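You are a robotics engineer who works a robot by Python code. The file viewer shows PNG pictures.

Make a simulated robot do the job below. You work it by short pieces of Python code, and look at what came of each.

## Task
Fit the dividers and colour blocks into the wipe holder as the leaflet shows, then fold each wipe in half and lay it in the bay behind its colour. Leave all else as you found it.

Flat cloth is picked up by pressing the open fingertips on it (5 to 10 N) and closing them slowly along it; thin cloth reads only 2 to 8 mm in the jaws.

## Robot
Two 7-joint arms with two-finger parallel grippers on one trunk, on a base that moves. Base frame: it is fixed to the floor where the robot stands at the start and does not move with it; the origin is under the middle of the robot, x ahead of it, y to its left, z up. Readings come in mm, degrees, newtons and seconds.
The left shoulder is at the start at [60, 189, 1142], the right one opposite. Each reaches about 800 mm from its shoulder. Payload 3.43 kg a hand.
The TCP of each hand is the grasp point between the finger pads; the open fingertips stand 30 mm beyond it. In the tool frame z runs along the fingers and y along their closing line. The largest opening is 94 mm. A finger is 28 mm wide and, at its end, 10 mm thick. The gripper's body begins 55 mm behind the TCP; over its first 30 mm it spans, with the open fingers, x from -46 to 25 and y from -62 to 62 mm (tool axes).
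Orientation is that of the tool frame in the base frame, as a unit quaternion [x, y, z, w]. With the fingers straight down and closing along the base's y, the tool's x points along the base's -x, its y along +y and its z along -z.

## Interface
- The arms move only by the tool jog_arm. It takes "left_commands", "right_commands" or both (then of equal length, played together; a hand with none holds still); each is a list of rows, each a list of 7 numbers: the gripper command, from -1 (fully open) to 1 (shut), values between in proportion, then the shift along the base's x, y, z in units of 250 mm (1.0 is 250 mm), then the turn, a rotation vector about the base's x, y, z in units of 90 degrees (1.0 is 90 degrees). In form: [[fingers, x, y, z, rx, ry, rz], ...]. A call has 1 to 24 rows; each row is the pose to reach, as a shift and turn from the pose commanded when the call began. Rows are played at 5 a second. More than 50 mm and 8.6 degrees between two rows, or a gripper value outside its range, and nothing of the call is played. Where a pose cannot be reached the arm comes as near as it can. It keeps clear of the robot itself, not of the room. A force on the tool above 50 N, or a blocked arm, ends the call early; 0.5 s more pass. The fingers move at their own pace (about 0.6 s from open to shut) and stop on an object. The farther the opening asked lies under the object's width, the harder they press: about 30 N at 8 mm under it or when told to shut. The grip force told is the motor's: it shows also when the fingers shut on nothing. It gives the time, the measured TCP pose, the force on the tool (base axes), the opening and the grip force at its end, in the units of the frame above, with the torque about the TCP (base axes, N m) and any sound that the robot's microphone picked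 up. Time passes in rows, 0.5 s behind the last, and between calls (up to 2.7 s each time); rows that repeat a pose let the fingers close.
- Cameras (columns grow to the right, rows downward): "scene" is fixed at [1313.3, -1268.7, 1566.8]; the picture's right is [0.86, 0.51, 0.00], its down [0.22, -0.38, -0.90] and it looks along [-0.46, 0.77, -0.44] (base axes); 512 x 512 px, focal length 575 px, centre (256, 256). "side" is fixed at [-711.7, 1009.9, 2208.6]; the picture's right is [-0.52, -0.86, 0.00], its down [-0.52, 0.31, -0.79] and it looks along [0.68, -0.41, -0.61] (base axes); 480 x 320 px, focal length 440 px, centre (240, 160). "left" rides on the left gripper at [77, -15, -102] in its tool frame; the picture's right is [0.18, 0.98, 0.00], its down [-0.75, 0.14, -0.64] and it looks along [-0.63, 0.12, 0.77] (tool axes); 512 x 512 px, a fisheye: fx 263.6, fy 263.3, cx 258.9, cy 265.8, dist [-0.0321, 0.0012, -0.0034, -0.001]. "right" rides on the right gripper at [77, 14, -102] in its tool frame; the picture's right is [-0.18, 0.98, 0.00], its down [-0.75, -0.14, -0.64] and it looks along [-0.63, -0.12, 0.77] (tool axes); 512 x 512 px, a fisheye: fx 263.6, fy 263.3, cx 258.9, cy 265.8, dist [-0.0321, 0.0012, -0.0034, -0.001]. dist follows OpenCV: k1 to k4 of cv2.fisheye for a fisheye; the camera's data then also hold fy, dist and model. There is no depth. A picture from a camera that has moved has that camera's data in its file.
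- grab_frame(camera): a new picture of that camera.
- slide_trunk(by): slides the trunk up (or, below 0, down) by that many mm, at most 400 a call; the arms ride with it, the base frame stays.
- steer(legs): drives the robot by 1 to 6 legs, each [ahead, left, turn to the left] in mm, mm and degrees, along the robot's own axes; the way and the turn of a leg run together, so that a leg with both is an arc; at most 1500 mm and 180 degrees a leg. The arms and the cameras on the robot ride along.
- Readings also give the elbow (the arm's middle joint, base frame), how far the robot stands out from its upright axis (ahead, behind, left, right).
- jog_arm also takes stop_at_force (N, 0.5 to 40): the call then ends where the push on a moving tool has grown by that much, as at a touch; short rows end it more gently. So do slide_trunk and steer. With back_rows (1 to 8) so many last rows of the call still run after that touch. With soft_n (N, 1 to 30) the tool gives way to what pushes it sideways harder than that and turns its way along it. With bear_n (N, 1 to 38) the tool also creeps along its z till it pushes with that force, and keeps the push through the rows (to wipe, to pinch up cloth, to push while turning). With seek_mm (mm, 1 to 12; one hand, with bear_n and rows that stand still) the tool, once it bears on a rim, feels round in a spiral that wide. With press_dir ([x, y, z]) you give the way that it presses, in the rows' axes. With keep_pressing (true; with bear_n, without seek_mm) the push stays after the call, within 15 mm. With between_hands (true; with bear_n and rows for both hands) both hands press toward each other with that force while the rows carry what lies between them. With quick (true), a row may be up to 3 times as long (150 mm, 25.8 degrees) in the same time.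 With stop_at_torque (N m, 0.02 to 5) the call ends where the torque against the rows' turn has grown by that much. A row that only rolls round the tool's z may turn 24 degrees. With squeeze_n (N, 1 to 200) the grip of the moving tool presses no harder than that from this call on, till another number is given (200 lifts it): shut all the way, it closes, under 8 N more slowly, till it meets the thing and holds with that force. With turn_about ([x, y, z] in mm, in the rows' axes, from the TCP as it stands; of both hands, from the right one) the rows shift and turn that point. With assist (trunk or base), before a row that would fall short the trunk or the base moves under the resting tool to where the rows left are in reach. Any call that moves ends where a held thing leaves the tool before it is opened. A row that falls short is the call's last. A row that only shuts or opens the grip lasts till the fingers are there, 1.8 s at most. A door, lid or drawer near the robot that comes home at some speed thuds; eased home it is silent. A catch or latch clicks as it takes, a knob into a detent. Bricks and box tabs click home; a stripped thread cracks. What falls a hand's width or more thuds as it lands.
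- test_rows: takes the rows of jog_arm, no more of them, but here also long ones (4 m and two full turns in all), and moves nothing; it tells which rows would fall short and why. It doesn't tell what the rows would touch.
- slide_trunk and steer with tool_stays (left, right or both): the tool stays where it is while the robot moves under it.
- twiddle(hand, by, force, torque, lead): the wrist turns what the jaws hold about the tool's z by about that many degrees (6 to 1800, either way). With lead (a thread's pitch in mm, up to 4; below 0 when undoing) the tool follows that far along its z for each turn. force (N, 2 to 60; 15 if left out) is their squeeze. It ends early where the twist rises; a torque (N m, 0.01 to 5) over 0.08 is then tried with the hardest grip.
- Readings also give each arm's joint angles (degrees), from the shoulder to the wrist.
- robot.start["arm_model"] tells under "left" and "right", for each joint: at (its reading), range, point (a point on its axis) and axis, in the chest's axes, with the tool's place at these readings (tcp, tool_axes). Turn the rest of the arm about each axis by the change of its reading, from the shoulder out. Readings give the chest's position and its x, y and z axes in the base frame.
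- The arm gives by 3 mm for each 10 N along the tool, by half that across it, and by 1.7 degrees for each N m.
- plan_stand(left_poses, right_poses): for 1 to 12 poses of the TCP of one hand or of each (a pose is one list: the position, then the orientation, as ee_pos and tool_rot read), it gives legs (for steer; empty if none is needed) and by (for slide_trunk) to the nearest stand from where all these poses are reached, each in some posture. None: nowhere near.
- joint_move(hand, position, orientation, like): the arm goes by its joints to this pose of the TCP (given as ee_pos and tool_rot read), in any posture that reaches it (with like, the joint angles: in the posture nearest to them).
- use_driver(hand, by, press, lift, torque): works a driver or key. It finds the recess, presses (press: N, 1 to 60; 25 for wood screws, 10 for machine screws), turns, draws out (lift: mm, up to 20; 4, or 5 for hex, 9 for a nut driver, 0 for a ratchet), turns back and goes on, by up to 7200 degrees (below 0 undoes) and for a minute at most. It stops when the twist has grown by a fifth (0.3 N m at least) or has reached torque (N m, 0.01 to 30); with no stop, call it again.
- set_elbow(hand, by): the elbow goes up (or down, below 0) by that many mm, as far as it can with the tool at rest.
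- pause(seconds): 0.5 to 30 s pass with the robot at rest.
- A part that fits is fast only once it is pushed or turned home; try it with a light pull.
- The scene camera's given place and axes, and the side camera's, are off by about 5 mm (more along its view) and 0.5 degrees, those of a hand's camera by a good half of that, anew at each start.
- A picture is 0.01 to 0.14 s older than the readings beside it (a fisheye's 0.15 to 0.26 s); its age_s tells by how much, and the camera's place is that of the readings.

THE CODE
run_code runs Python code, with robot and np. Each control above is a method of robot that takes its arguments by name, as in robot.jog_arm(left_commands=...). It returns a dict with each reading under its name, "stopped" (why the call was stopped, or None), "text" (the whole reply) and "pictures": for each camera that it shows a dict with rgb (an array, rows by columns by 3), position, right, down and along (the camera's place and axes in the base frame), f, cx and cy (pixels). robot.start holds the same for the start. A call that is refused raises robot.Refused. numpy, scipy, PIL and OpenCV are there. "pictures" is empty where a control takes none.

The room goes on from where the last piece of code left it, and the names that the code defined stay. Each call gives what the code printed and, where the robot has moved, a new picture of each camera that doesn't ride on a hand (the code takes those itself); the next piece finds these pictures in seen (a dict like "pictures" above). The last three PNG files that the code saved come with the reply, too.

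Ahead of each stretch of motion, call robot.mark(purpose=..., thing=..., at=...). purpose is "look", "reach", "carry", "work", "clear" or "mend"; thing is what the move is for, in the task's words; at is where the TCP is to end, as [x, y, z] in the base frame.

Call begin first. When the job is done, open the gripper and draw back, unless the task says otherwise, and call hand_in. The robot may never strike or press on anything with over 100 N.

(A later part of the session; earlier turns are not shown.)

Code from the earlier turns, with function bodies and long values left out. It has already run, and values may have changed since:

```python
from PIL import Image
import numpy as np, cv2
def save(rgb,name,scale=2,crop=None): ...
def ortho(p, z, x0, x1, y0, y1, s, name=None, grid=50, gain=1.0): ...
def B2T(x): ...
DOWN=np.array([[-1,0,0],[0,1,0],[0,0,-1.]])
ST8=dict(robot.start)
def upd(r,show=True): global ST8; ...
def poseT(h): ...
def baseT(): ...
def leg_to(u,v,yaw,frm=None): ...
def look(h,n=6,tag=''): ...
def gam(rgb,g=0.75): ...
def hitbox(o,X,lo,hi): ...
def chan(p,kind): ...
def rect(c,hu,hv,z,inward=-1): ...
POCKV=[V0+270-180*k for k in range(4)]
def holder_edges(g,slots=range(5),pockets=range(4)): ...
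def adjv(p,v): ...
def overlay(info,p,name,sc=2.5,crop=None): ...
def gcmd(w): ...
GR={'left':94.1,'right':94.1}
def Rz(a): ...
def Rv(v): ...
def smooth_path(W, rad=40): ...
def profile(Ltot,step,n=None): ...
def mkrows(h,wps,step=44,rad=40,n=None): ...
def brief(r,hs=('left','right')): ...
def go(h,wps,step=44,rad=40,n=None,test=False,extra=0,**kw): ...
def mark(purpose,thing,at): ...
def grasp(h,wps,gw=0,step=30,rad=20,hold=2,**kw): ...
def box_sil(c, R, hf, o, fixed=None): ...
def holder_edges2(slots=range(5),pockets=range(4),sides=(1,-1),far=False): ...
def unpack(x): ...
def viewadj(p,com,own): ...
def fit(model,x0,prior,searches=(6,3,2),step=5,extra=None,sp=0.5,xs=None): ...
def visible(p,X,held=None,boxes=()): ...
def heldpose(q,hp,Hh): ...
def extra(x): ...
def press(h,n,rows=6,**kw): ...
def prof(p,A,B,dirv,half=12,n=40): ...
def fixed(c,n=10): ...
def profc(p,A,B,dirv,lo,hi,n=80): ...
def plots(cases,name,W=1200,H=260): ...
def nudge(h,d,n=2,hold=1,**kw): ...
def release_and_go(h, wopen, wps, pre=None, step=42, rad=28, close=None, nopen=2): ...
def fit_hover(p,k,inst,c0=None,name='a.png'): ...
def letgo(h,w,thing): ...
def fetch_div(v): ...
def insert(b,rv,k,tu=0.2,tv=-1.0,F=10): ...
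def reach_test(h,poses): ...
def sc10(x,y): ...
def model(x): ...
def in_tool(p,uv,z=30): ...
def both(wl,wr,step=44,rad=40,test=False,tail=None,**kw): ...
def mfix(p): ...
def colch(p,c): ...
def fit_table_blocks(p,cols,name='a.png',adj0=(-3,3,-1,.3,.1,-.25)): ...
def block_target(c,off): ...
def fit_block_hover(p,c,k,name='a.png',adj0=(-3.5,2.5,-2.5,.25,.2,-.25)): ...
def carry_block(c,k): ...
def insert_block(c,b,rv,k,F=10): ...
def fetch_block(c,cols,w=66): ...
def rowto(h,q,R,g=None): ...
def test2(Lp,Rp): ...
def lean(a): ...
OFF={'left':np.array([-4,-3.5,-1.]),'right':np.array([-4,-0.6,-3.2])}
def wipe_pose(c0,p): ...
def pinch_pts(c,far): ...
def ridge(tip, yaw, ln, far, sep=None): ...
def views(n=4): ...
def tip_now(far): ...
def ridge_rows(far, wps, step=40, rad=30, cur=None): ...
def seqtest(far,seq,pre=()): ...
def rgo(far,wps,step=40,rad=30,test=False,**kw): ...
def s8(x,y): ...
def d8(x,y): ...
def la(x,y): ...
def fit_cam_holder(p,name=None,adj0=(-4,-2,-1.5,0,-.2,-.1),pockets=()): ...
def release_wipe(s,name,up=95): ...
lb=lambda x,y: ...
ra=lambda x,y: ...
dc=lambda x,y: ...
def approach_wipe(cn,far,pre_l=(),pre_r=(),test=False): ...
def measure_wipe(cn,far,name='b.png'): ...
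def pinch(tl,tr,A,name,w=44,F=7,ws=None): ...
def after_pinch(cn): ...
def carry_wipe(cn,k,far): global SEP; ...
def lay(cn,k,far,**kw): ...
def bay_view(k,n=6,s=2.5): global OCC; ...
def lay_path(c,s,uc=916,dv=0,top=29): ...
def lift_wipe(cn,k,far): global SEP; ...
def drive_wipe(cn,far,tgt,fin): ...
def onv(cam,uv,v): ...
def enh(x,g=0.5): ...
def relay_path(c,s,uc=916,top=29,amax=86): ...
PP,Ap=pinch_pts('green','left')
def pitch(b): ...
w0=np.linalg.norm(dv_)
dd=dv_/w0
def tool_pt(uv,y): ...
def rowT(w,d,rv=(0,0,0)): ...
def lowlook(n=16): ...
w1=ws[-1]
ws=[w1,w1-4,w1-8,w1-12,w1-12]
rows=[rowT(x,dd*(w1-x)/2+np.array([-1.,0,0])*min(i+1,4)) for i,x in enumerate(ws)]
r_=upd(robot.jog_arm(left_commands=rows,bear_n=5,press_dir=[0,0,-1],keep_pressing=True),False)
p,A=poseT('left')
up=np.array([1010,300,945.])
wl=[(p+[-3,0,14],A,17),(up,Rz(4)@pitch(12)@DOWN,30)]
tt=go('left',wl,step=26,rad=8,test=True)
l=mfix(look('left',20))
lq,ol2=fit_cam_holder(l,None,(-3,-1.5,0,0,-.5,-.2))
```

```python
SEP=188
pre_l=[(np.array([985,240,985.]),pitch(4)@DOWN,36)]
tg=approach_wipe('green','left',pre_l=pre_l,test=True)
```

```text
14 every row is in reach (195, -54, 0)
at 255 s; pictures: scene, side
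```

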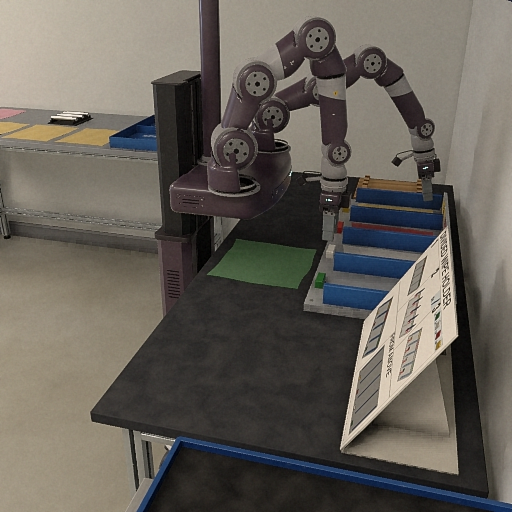

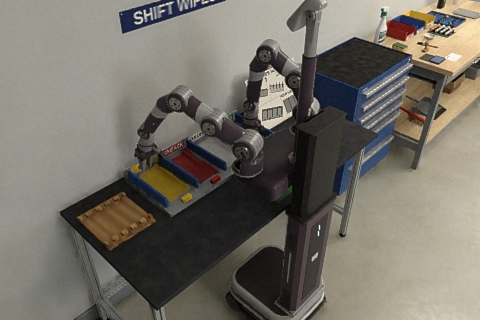

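```python
tg=approach_wipe('green','left',pre_l=pre_l)
l,r=views(10)
OCC=[([785,c-75,850],[1060,c+75,872]) for c in POCKV[:3]]
lq,ol=fit_cam_holder(l,None,(-3,-3,-1,-.3,-.6,-.2)); rq,orr=fit_cam_holder(r,None,(-3,-2,-3,0,.1,-.3))
Image.fromarray(np.hstack([ortho(lq,856,730,1090,-200,30,2.5,None,50,1.4),ortho(rq,856,730,1090,-200,30,2.5,None,50,1.4)])).save('c.png')
mark('reach','green wipe',PP['left']+[0,0,97])
r_=upd(robot.steer(legs=[leg_to(*tg)]),False); brief(r_); print(baseT())
out=measure_wipe('green','left')
```

```text
14 every row is in reach (195, -54, 0)
left tcp [ 953.09 -156.82  963.9 ] rot [ 0.1  -0.13 -2.37] F [0.22 0.04 0.2 ] T [0.01 0.02 0.  ] w 43.8 gf 0.0
right tcp [ 764.52 -151.95  965.1 ] rot [ 0.13  0.1  -2.48] F [-0.08 -0.29  0.  ] T [0.03 0.   0.  ] w 42.3 gf 0.0
  t 258.7 stopped: None | left joints allow a turn about the tool's z of: [200.0, -140.0] | right joints allow a turn about the tool's z of: [170.0, -200.0]
left adj [-3.   -4.69  0.07 -0.46 -0.41  0.03] tcp off [-2.28 -5.47  0.52] 302 0.19
right adj [-2.57 -2.63 -2.14  0.01  0.48 -0.28] tcp off [-3.52 -2.99 -2.78] 331 0.16
left tcp [ 687.66 -150.2   962.6 ] rot [ 0.11 -0.01 -2.48] F [0.3  0.33 0.  ] T [-0.03  0.03  0.  ] w 43.8 gf 0.0
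right tcp [ 499.98 -144.74  964.4 ] rot [ 0.14  0.21 -2.6 ] F [ 0.38 -0.52 -0.3 ] T [0.06 0.05 0.01] w 42.3 gf 0.0
  t 260.8 stopped: None | 
[197.47 -58.19   0.3 ]
left sides [ 124.2 -117. ] end 129.5 pinch [ 684.58 -148.9 ]
right sides [ 124.4 -118.1] end -117.4 pinch [ 499.87 -140.94]
at 261 s; pictures: scene, side, c.png, a.png, b.png
```

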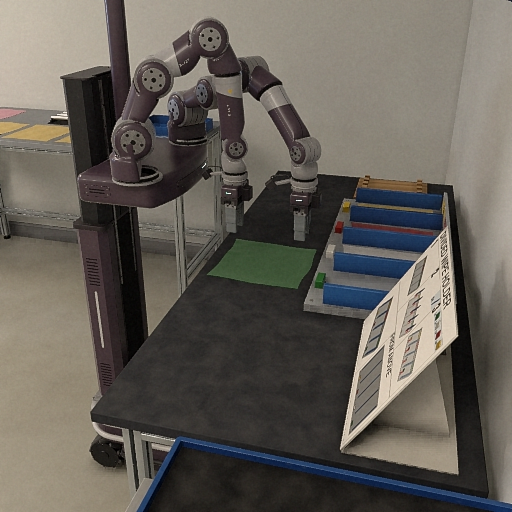

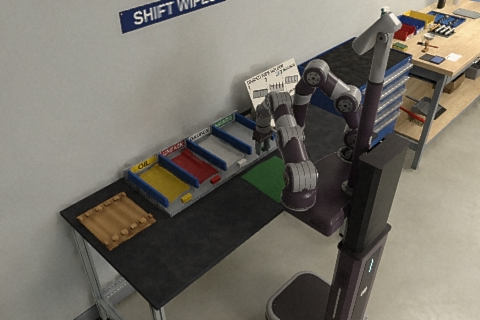

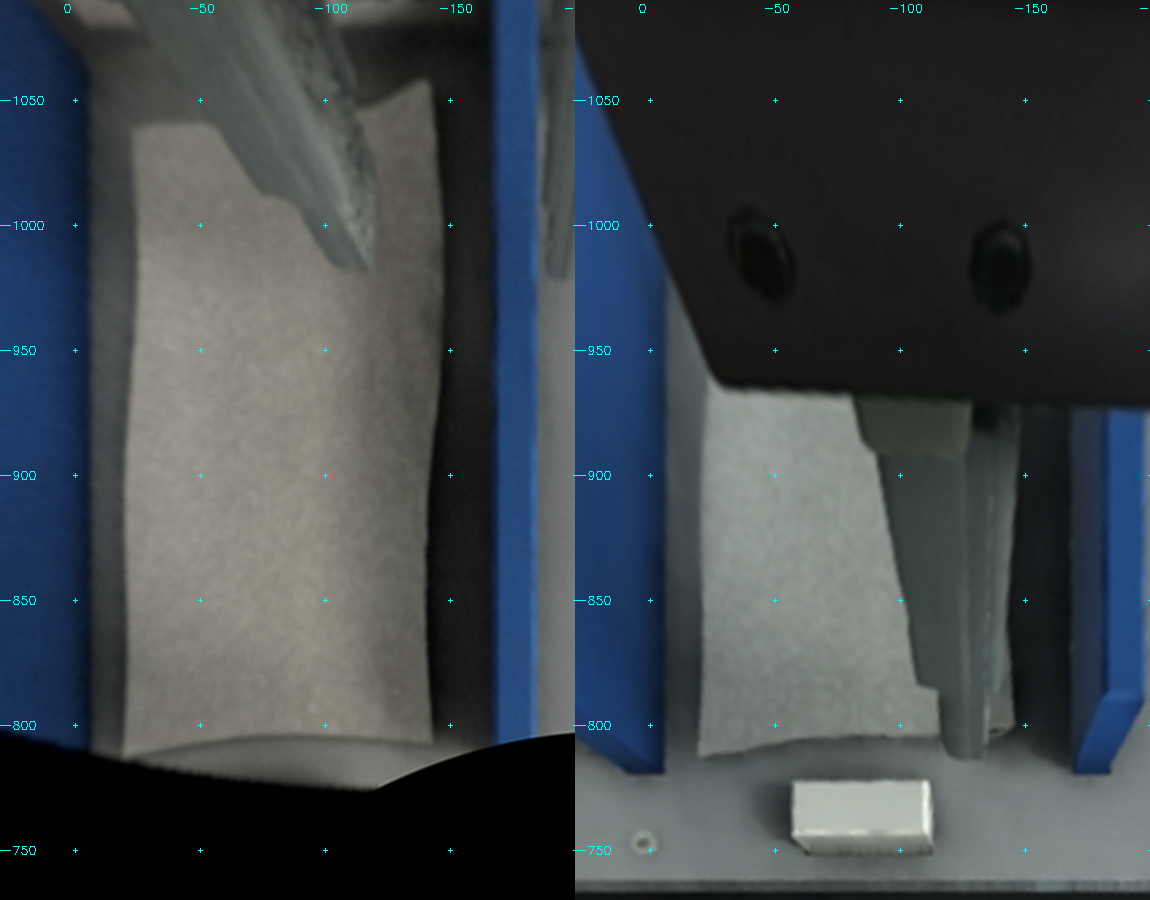

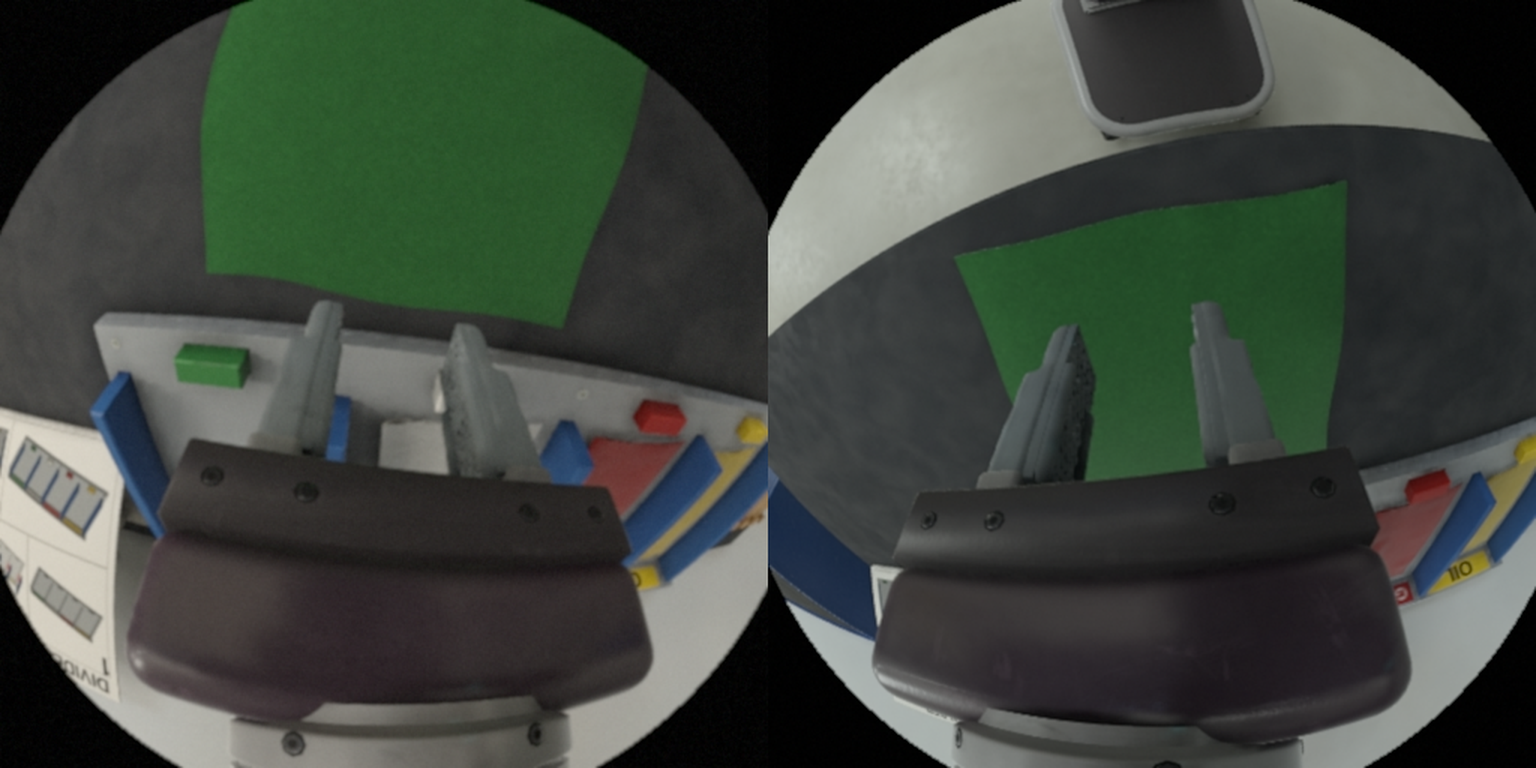

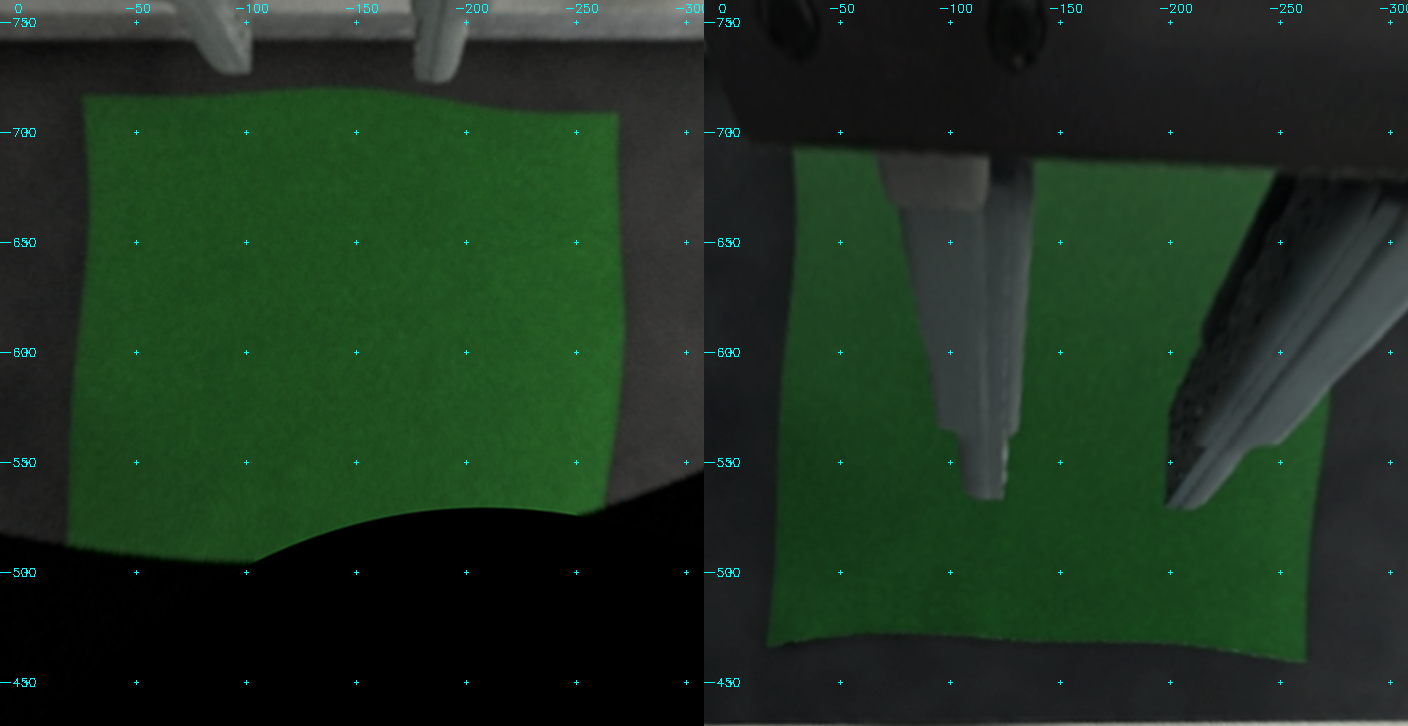

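```python
def lay_path(c,s,uc=916,ln=38):
    P=[(45,1000,ln-5,-2),(89,977,ln,-2),(79,957,ln,-2),(32,947,ln,-1),(1,932,ln,0),(-20,909,ln-1,0),(-36,884,ln-2,0)]
    return [(np.array([uc+du,c-s*a,z*1.]),0,s*l_,0) for a,z,l_,du in P]
tl=np.array([686.5,-149,871.]); tr=np.array([499.5,-141,874.5]); Ag=Rz(-2.5)@DOWN
far='left'; s=1; c=POCKV[3]; b0=baseT(); tgt=(470,c+s*154,0); shl=np.array([tgt[0]-b0[0],tgt[1]-b0[1],0]); fin=np.array([914,c-s*33,1036]); e=fin-shl
a=np.array([589,-147,867.])
wp=[(np.r_[a[:2]+[4,0],957],-2.5,s*4,0),(np.r_[(a+(e-a)*.45)[:2],1012],-1,s*14,0),(e,0,s*27,0)]
lp=[(w[0]-shl,)+w[1:] for w in lay_path(c,s)]
SEP=188
print(rgo(far,wp+lp,step=30,rad=10,test=True))
```

```text
(16, 'every row is in reach')
at 261 s; pictures: scene, side
```

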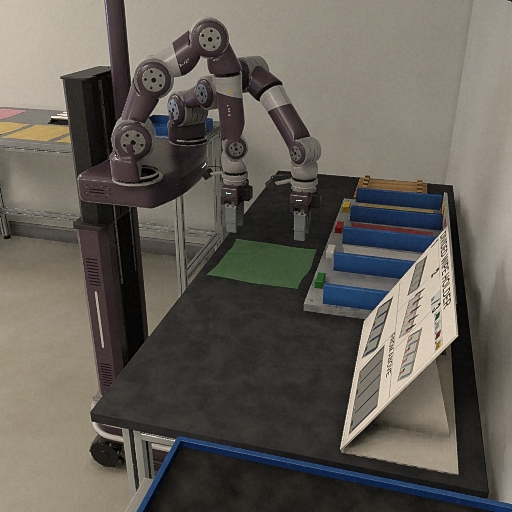

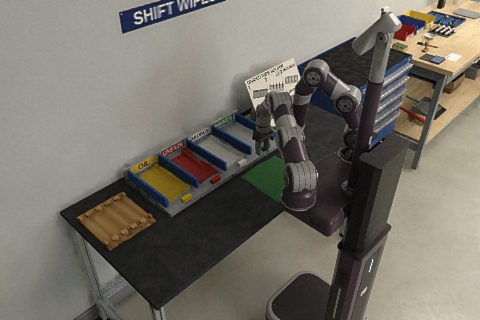

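```python
print(both([(tl,Ag,44)],[(tr,Ag,44)],step=32,test=True))
pinch(tl,tr,Ag,'green wipe')
l,r=after_pinch('green')
```

```text
(5, 'every row is in reach')
left tcp [ 684.74 -149.1   871.7 ] rot [ 0.11 -0.01 -2.48] F [0.12 0.07 0.4 ] T [0.   0.01 0.01] w 43.8 gf 0.2
right tcp [ 496.71 -141.07  875.2 ] rot [ 0.13  0.1  -2.48] F [ 0.24 -0.27  0.  ] T [0.02 0.04 0.  ] w 42.3 gf 0.1
  t 262.2 stopped: None | left joints allow a turn about the tool's z of: [200.0, -140.0] | right joints allow a turn about the tool's z of: [310.0, -360.0]
left tcp [ 683.83 -148.65  869.8 ] rot [ 0.1  -0.13 -2.48] F [ 0.1  -0.03  0.3 ] T [0.   0.01 0.01] w 43.8 gf 0.0
right tcp [ 496.69 -141.16  875.2 ] rot [ 0.13  0.1  -2.6 ] F [ 0.12 -0.34  0.  ] T [0.04 0.02 0.  ] w 42.3 gf 0.0
  t 262.7 stopped: None | right hand out of reach, approached as far as the arm can: row 1 (row 1: the arm can't take that pose from this posture; short by 0.0 mm and 0.0 degrees) | left joints allow a turn about the tool's z of: [200.0, -140.0] | right joints allow a turn about the tool's z of: [310.0, -360.0]
at 263 s; pictures: scene, side, a.png, b.png, c.png
```

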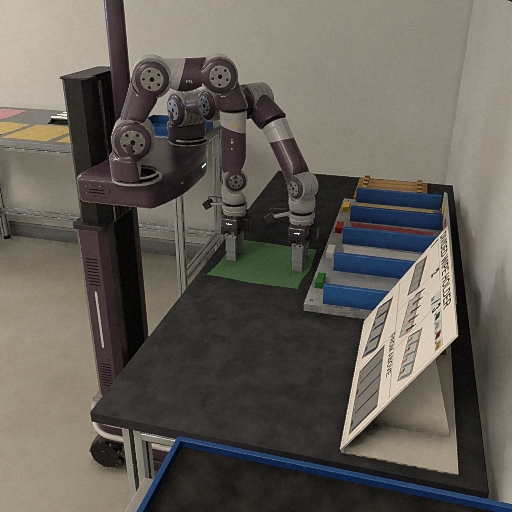

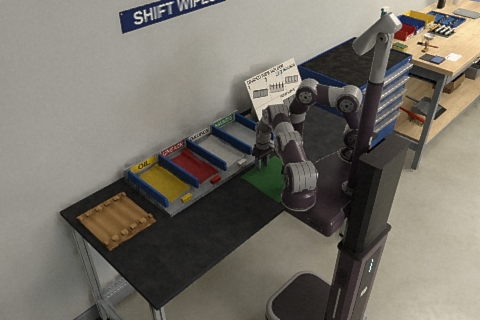

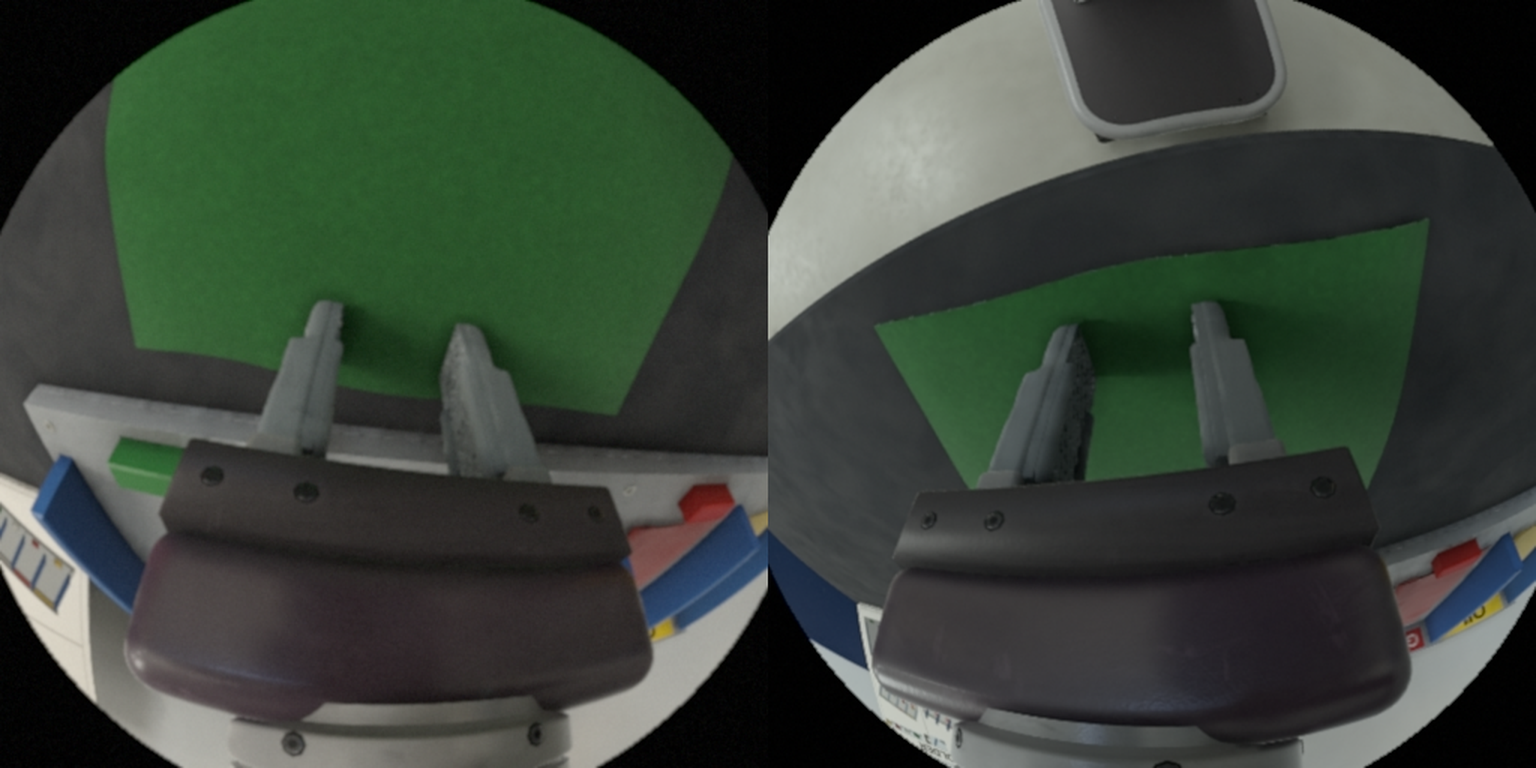

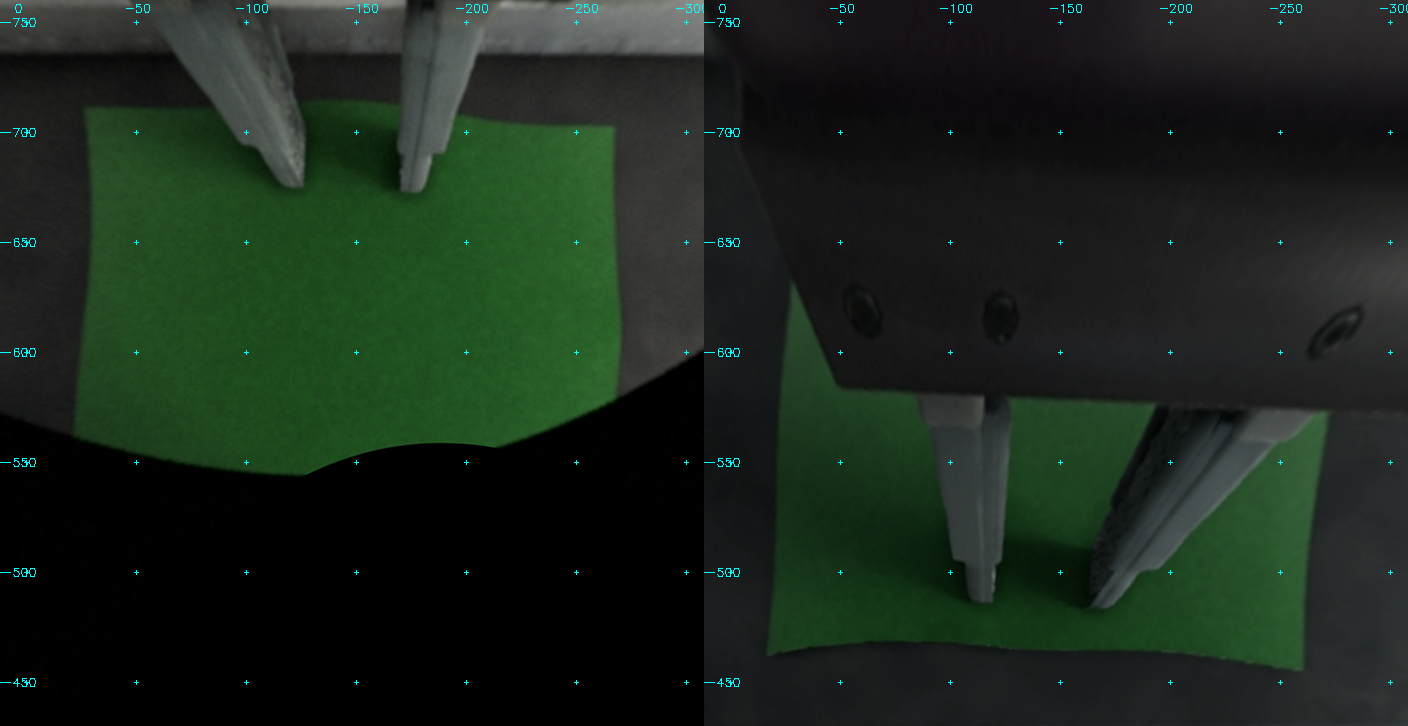

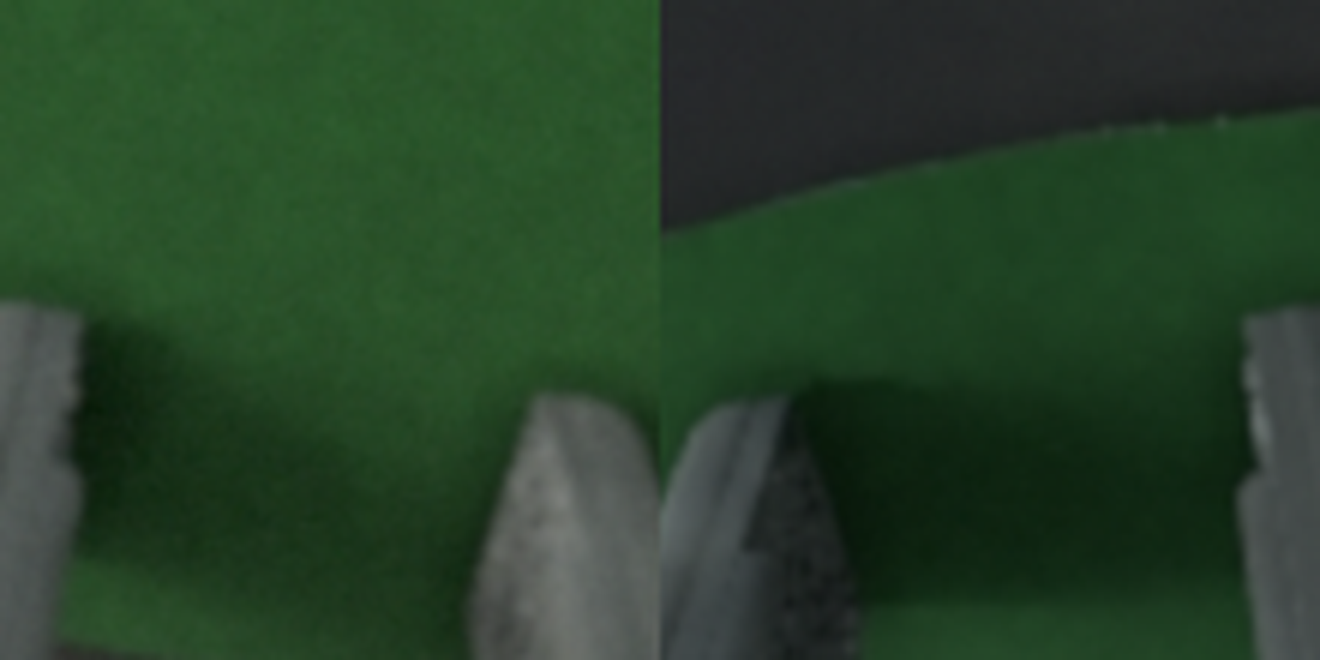

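```python
print(ST8['left_joint angles'],ST8['right_joint angles'],B2T(np.array(ST8['left_elbow'])),B2T(np.array(ST8['right_elbow'])),ST8['chest position'],ST8['trunk travel left (down, up)'])
print(ST8['text'])
for d in ([0,0,0],[0,0,-2],[0,0,-5],[3,0,-5],[6,0,-5]):
    print(d,robot.test_rows(right_commands=[rowT(44,d)]*2)['text'])
```

```text
[-33.8, 76.9, -10.4, 75.4, -0.3, 38.1, 31.3] [-23.6, 20.9, 55.7, 102.7, 0.6, 0.7, 25.8] [ 520.08  -41.11 1266.9 ] [ 460.12 -156.31 1351.1 ] [208.9, -3.3, 1199.3] [-772.0, 218.0]
time_s: 262.7
left_ee_pos: [699.0, 33.4, 869.8]
left_tool_rot: [-0.109, 0.994, 0.001, 0.001]
left_wrist_force: [0.1, 0.0, 0.3]
left_wrist_torque: [0.0, 0.01, 0.01]
left_gripper_width: 43.8
left_finger_force: 0.0
left_joint angles: [-33.8, 76.9, -10.4, 75.4, -0.3, 38.1, 31.3]
left_elbow: [513.0, 94.9, 1266.9]
right_ee_pos: [516.3, -7.8, 875.2]
right_tool_rot: [-0.108, 0.994, 0.001, -0.001]
right_wrist_force: [0.2, -0.3, 0.0]
right_wrist_torque: [0.03, 0.03, 0.0]
right_gripper_width: 42.3
right_finger_force: 0.0
right_joint angles: [-23.6, 20.9, 55.7, 102.7, 0.6, 0.7, 25.8]
right_elbow: [484.9, -31.9, 1351.1]
right hand out of reach, approached as far as the arm can: row 1 (row 1: the arm can't take that pose from this posture; short by 0.0 mm and 0.0 degrees)
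left joints allow a turn about the tool's z of: [200.0, -140.0]
right joints allow a turn about the tool's z of: [310.0, -360.0]
trunk travel left (down, up): [-772.0, 218.0]
robot x, y, heading: [205.8, -5.0, 15.3]
stands out: [540.0, 250.0, 280.0, 280.0]
chest position: [208.9, -3.3, 1199.3]
chest axes: [[0.9649, 0.2627, -0.0018], [-0.2627, 0.9649, 0.0006], [0.0019, -0.0001, 1.0]]
[0, 0, 0] every row is in reach
[0, 0, -2] every row is in reach
[0, 0, -5] every row is in reach
[3, 0, -5] every row is in reach
[6, 0, -5] every row is in reach
at 263 s; pictures: scene, side
```

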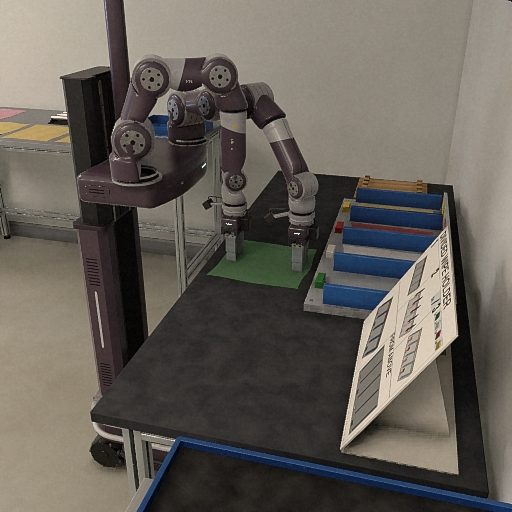

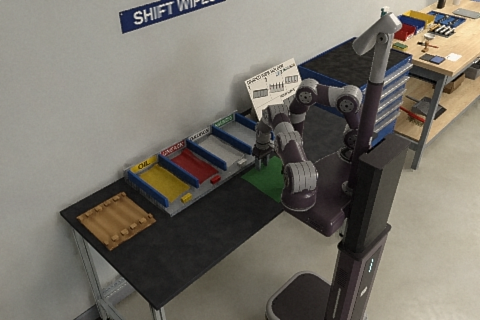

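```python
mark('mend','green wipe',poseT('right')[0])
r_=upd(robot.set_elbow(hand='right',by=-15),False); brief(r_)
print(ST8['left_joint angles'],ST8['right_joint angles'],B2T(np.array(ST8['right_elbow'])))
```

```text
left tcp [ 683.58 -148.79  870.  ] rot [ 0.1  -0.13 -2.48] F [0.12 0.07 0.3 ] T [0.01 0.02 0.01] w 43.8 gf 0.0
right tcp [ 496.66 -141.26  875.3 ] rot [ 0.11 -0.01 -2.48] F [ 0.43 -0.32  0.2 ] T [0.05 0.06 0.  ] w 42.3 gf 0.0
  t 263.6 stopped: None | 
[-33.8, 77.3, -11.3, 75.8, -0.3, 38.1, 31.2] [-23.6, 5.2, 78.2, 86.5, 0.0, 10.0, 26.3] [ 420.36 -173.72 1341.1 ]
at 264 s; pictures: scene, side
```

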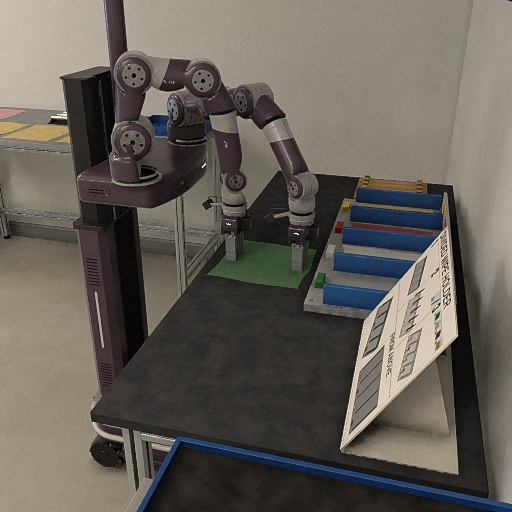

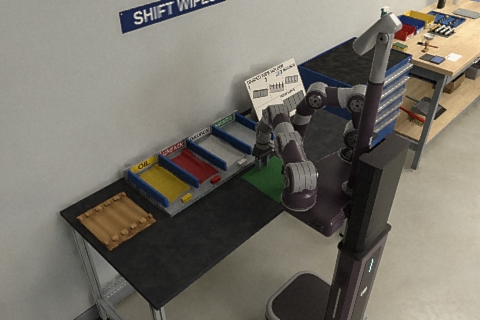

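```python
mark('work','green wipe',tl-[0,0,3])
ws=[44]*3+[37,30,23,16,0,0]
rows=[[gcmd(x),0,0,0,0,0,0] for x in ws]
r_=upd(robot.jog_arm(left_commands=rows,right_commands=rows,bear_n=7),False); brief(r_)
if ST8['left_gripper_width']<10: GR['left']=GR['right']=0
print(ST8['right_joint angles'])
l,r=after_pinch('green')
```

```text
left tcp [ 684.34 -148.27  868.7 ] rot [ 0.18 -0.37 -2.37] F [0.08 0.29 6.3 ] T [ 0.02 -0.01  0.03] w 2.4 gf 29.6
right tcp [ 496.47 -141.21  872.  ] rot [ 0.37  0.18 -2.6 ] F [-0.17  0.15  8.4 ] T [-0.01  0.03 -0.01] w 2.4 gf 22.3
  t 266.2 stopped: None | left joints allow a turn about the tool's z of: [200.0, -140.0] | right joints allow a turn about the tool's z of: [310.0, -190.0]
[-23.3, 6.3, 78.1, 85.9, 1.8, 9.7, 24.4]
at 266 s; pictures: scene, side, a.png, b.png, c.png
```

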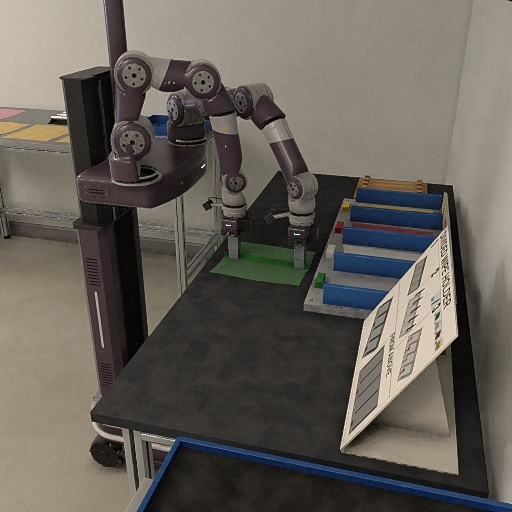

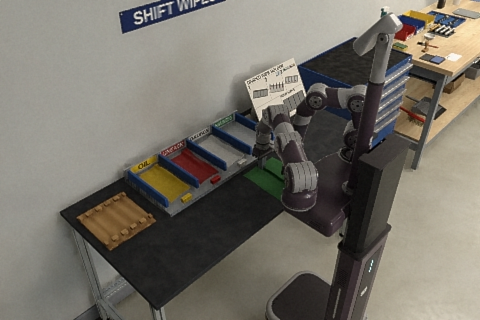

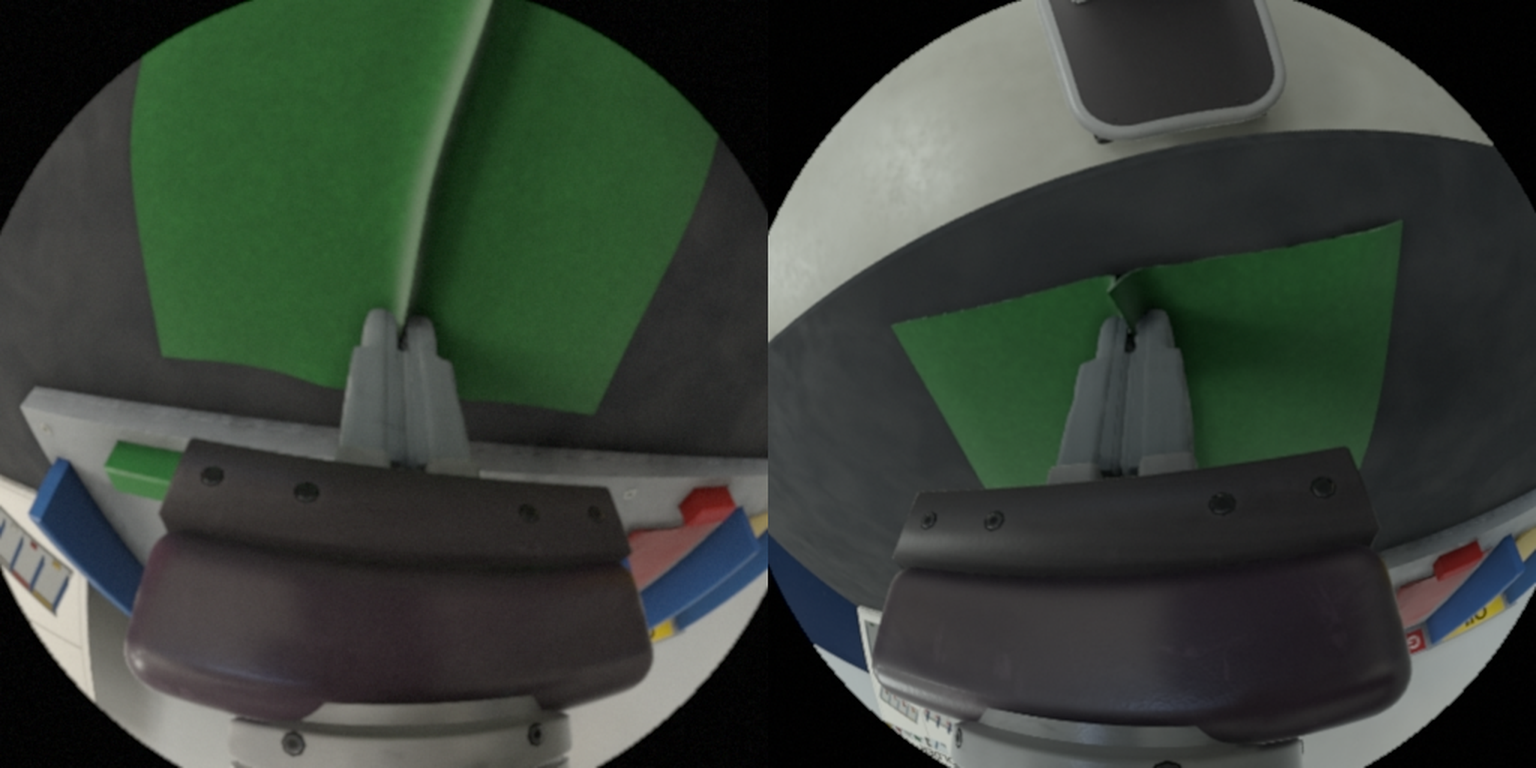

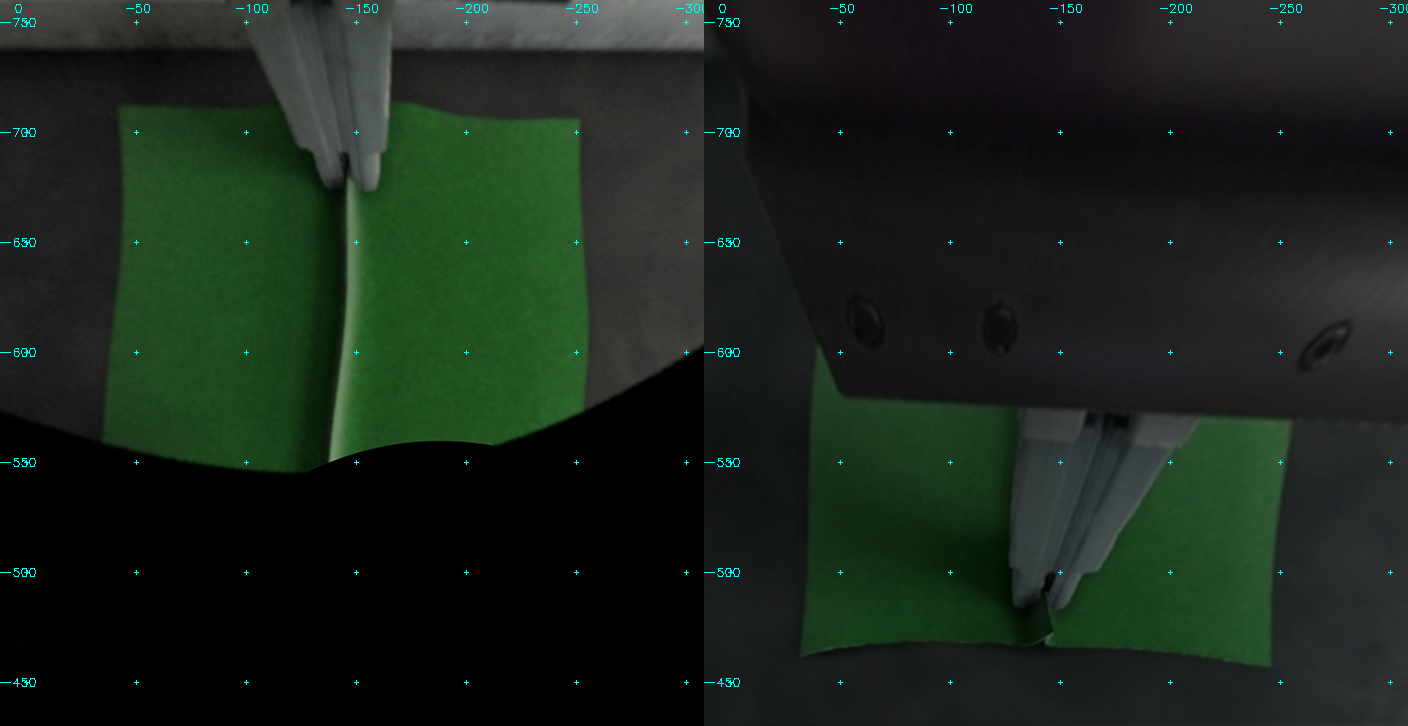

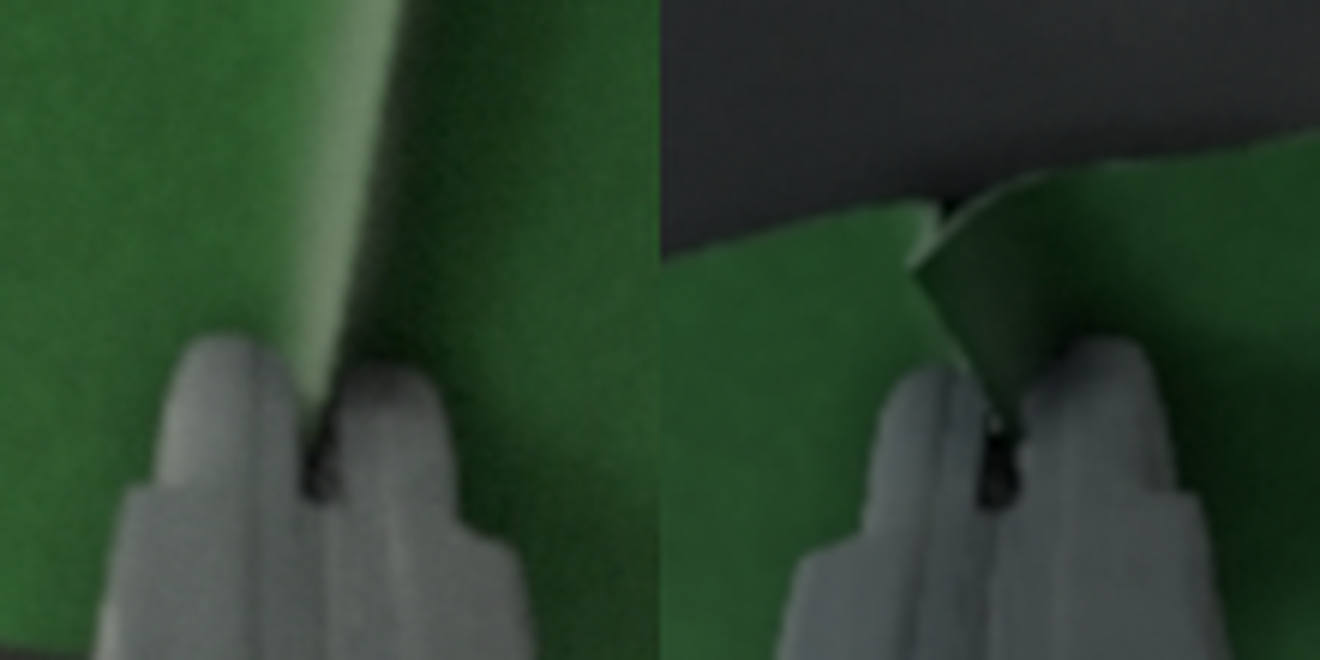

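```python
far='left'; s=1; c=POCKV[3]
pf,pn=poseT('left')[0]+OFF['left'],poseT('right')[0]+OFF['right']; d=pf-pn; SEP=float(np.hypot(*d[:2]))+0.5; yaw=float(np.degrees(np.arctan2(d[1],d[0]))); print(SEP,yaw)
b0=baseT(); tgt=(472,c+s*154,0); shl=np.array([tgt[0]-b0[0],tgt[1]-b0[1],0]); a=tip_now(far); fin=np.array([916,c-s*33,1034]); e=fin-shl
wp=[(np.r_[a[:2]+[3,0],952],yaw,s*4,0),(np.r_[(a+(e-a)*.45)[:2],1008],yaw/2,s*14,0),(e,0,s*27,0)]
n,tt=rgo(far,wp,step=24,rad=25,test=True); print(n,tt,a,e); assert tt.startswith('every')
mark('work','green wipe',ridge(e,0,s*27,far)[far][0]); r_=rgo(far,wp,step=24,rad=25)
assert np.linalg.norm(tip_now(far)-e)<5, tip_now(far)
l,r=views(6)
sc=fixed('scene'); save(gam(sc['rgb']),'d.png',5,crop=(160,160,350,330))
```

```text
188.63697622286998 -3.0364443057330495
13 every row is in reach [ 586.46 -146.65  838.25] [ 641.49 -245.09 1034.  ]
left tcp [ 739.39 -228.35 1059.  ] rot [-27.16   0.19  -0.45] F [-0.12 -0.07  0.8 ] T [ 0.12 -0.01  0.  ] w 2.4 gf 29.8
right tcp [ 551.86 -231.62 1060.8 ] rot [-27.07  -0.05  -0.1 ] F [-0.05 -0.19  0.  ] T [0.03 0.   0.01] w 2.4 gf 21.8
  t 269.4 stopped: None | left joints allow a turn about the tool's z of: [180.0, -160.0] | right joints allow a turn about the tool's z of: [130.0, -220.0]
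at 271 s; pictures: scene, side, a.png, d.png
```

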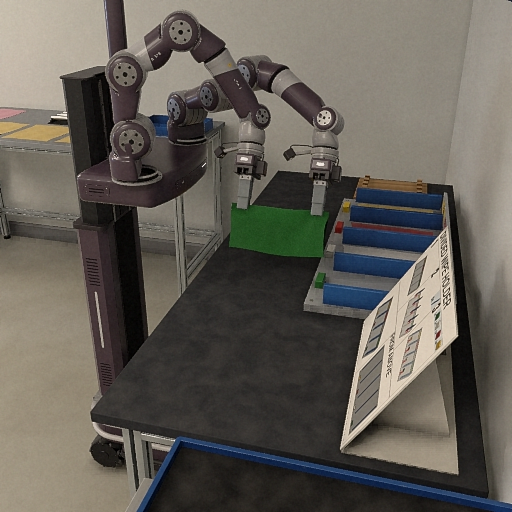

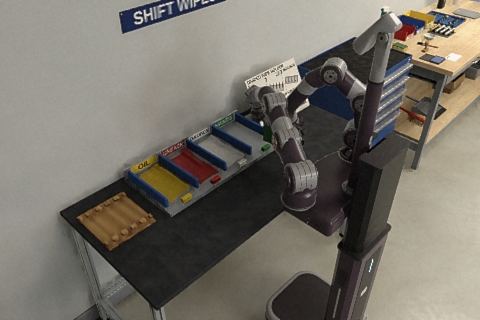

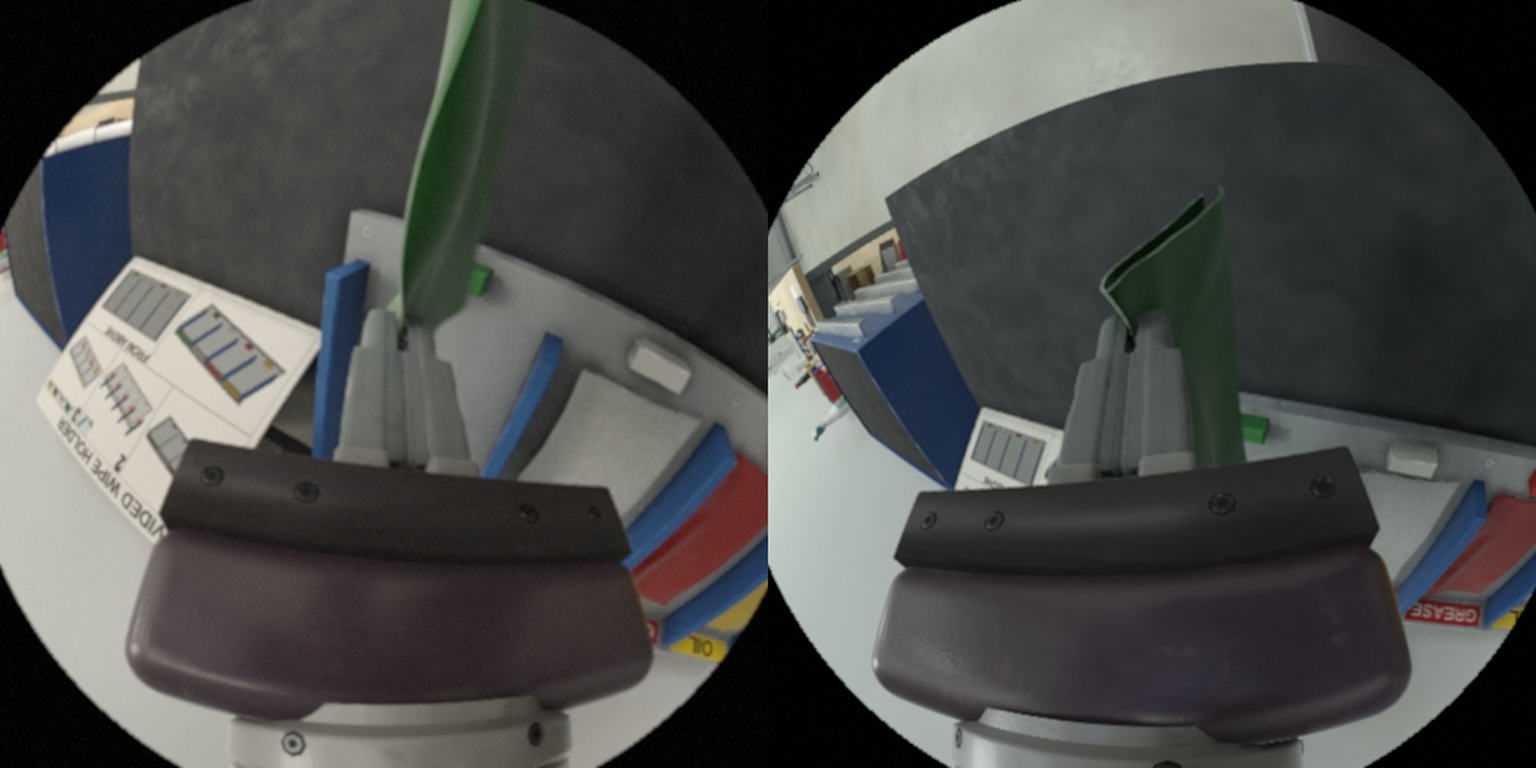

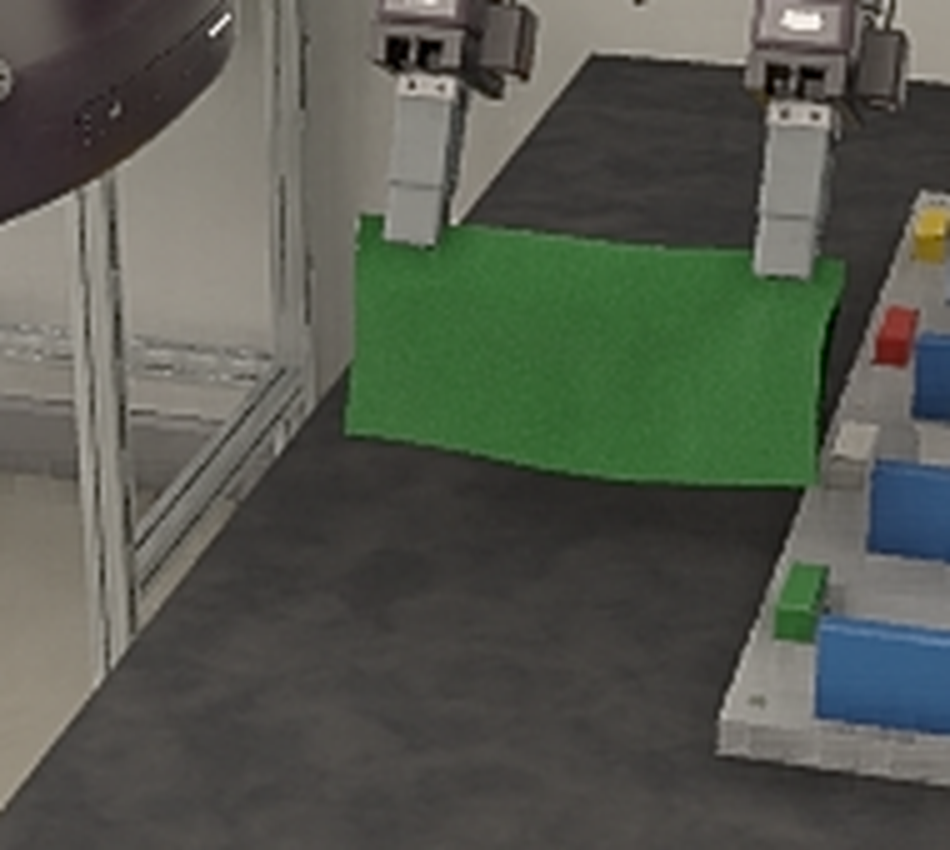

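```python
drive_wipe('green',far,tgt,fin)
def lay_path(c,s,uc=916,ln=38):
    P=[(47,997,ln-5,-2),(86,974,ln,-2),(77,954,ln,-2),(32,944,ln,-1),(2,929,ln,0),(-18,907,ln-1,0),(-34,883,ln-2,0)]
    return [(np.array([uc+du,c-s*a,z*1.]),0,s*l_,0) for a,z,l_,du in P]
wp=lay_path(c,s); print(rgo(far,wp,step=16,rad=10,test=True))
lq,rq=bay_view(3,n=10)
print(ST8['left_joint angles'],ST8['right_joint angles'])
```

```text
left tcp [1018.62 -281.22 1058.6 ] rot [-27.04   0.29  -0.33] F [0.03 0.1  0.8 ] T [ 0.1  -0.01  0.01] w 2.4 gf 30.2
right tcp [ 830.02 -284.21 1060.8 ] rot [-27.17   0.08   0.01] F [-0.03 -0.1   0.3 ] T [ 0.04 -0.    0.  ] w 2.4 gf 22.8
  t 273.1 stopped: None | 
[ 475.98 -111.8     0.3 ] [ 920.21 -298.43 1030.89]
(17, 'every row is in reach')
left adj [-4.16 -5.43 -0.1   0.56 -0.39 -0.15] tcp off [-3.57 -4.67  0.13] 169 0.21
right adj [ 0.78 -2.87 -0.88  0.65  1.24 -0.25] tcp off [-1.23 -2.3  -3.28] 236 0.24
[-29.3, 68.8, -18.2, 66.0, 29.7, 53.7, 12.8] [-20.3, -0.4, 43.6, 103.7, -34.7, 48.9, 47.3]
at 274 s; pictures: scene, side, a.png, b.png
```

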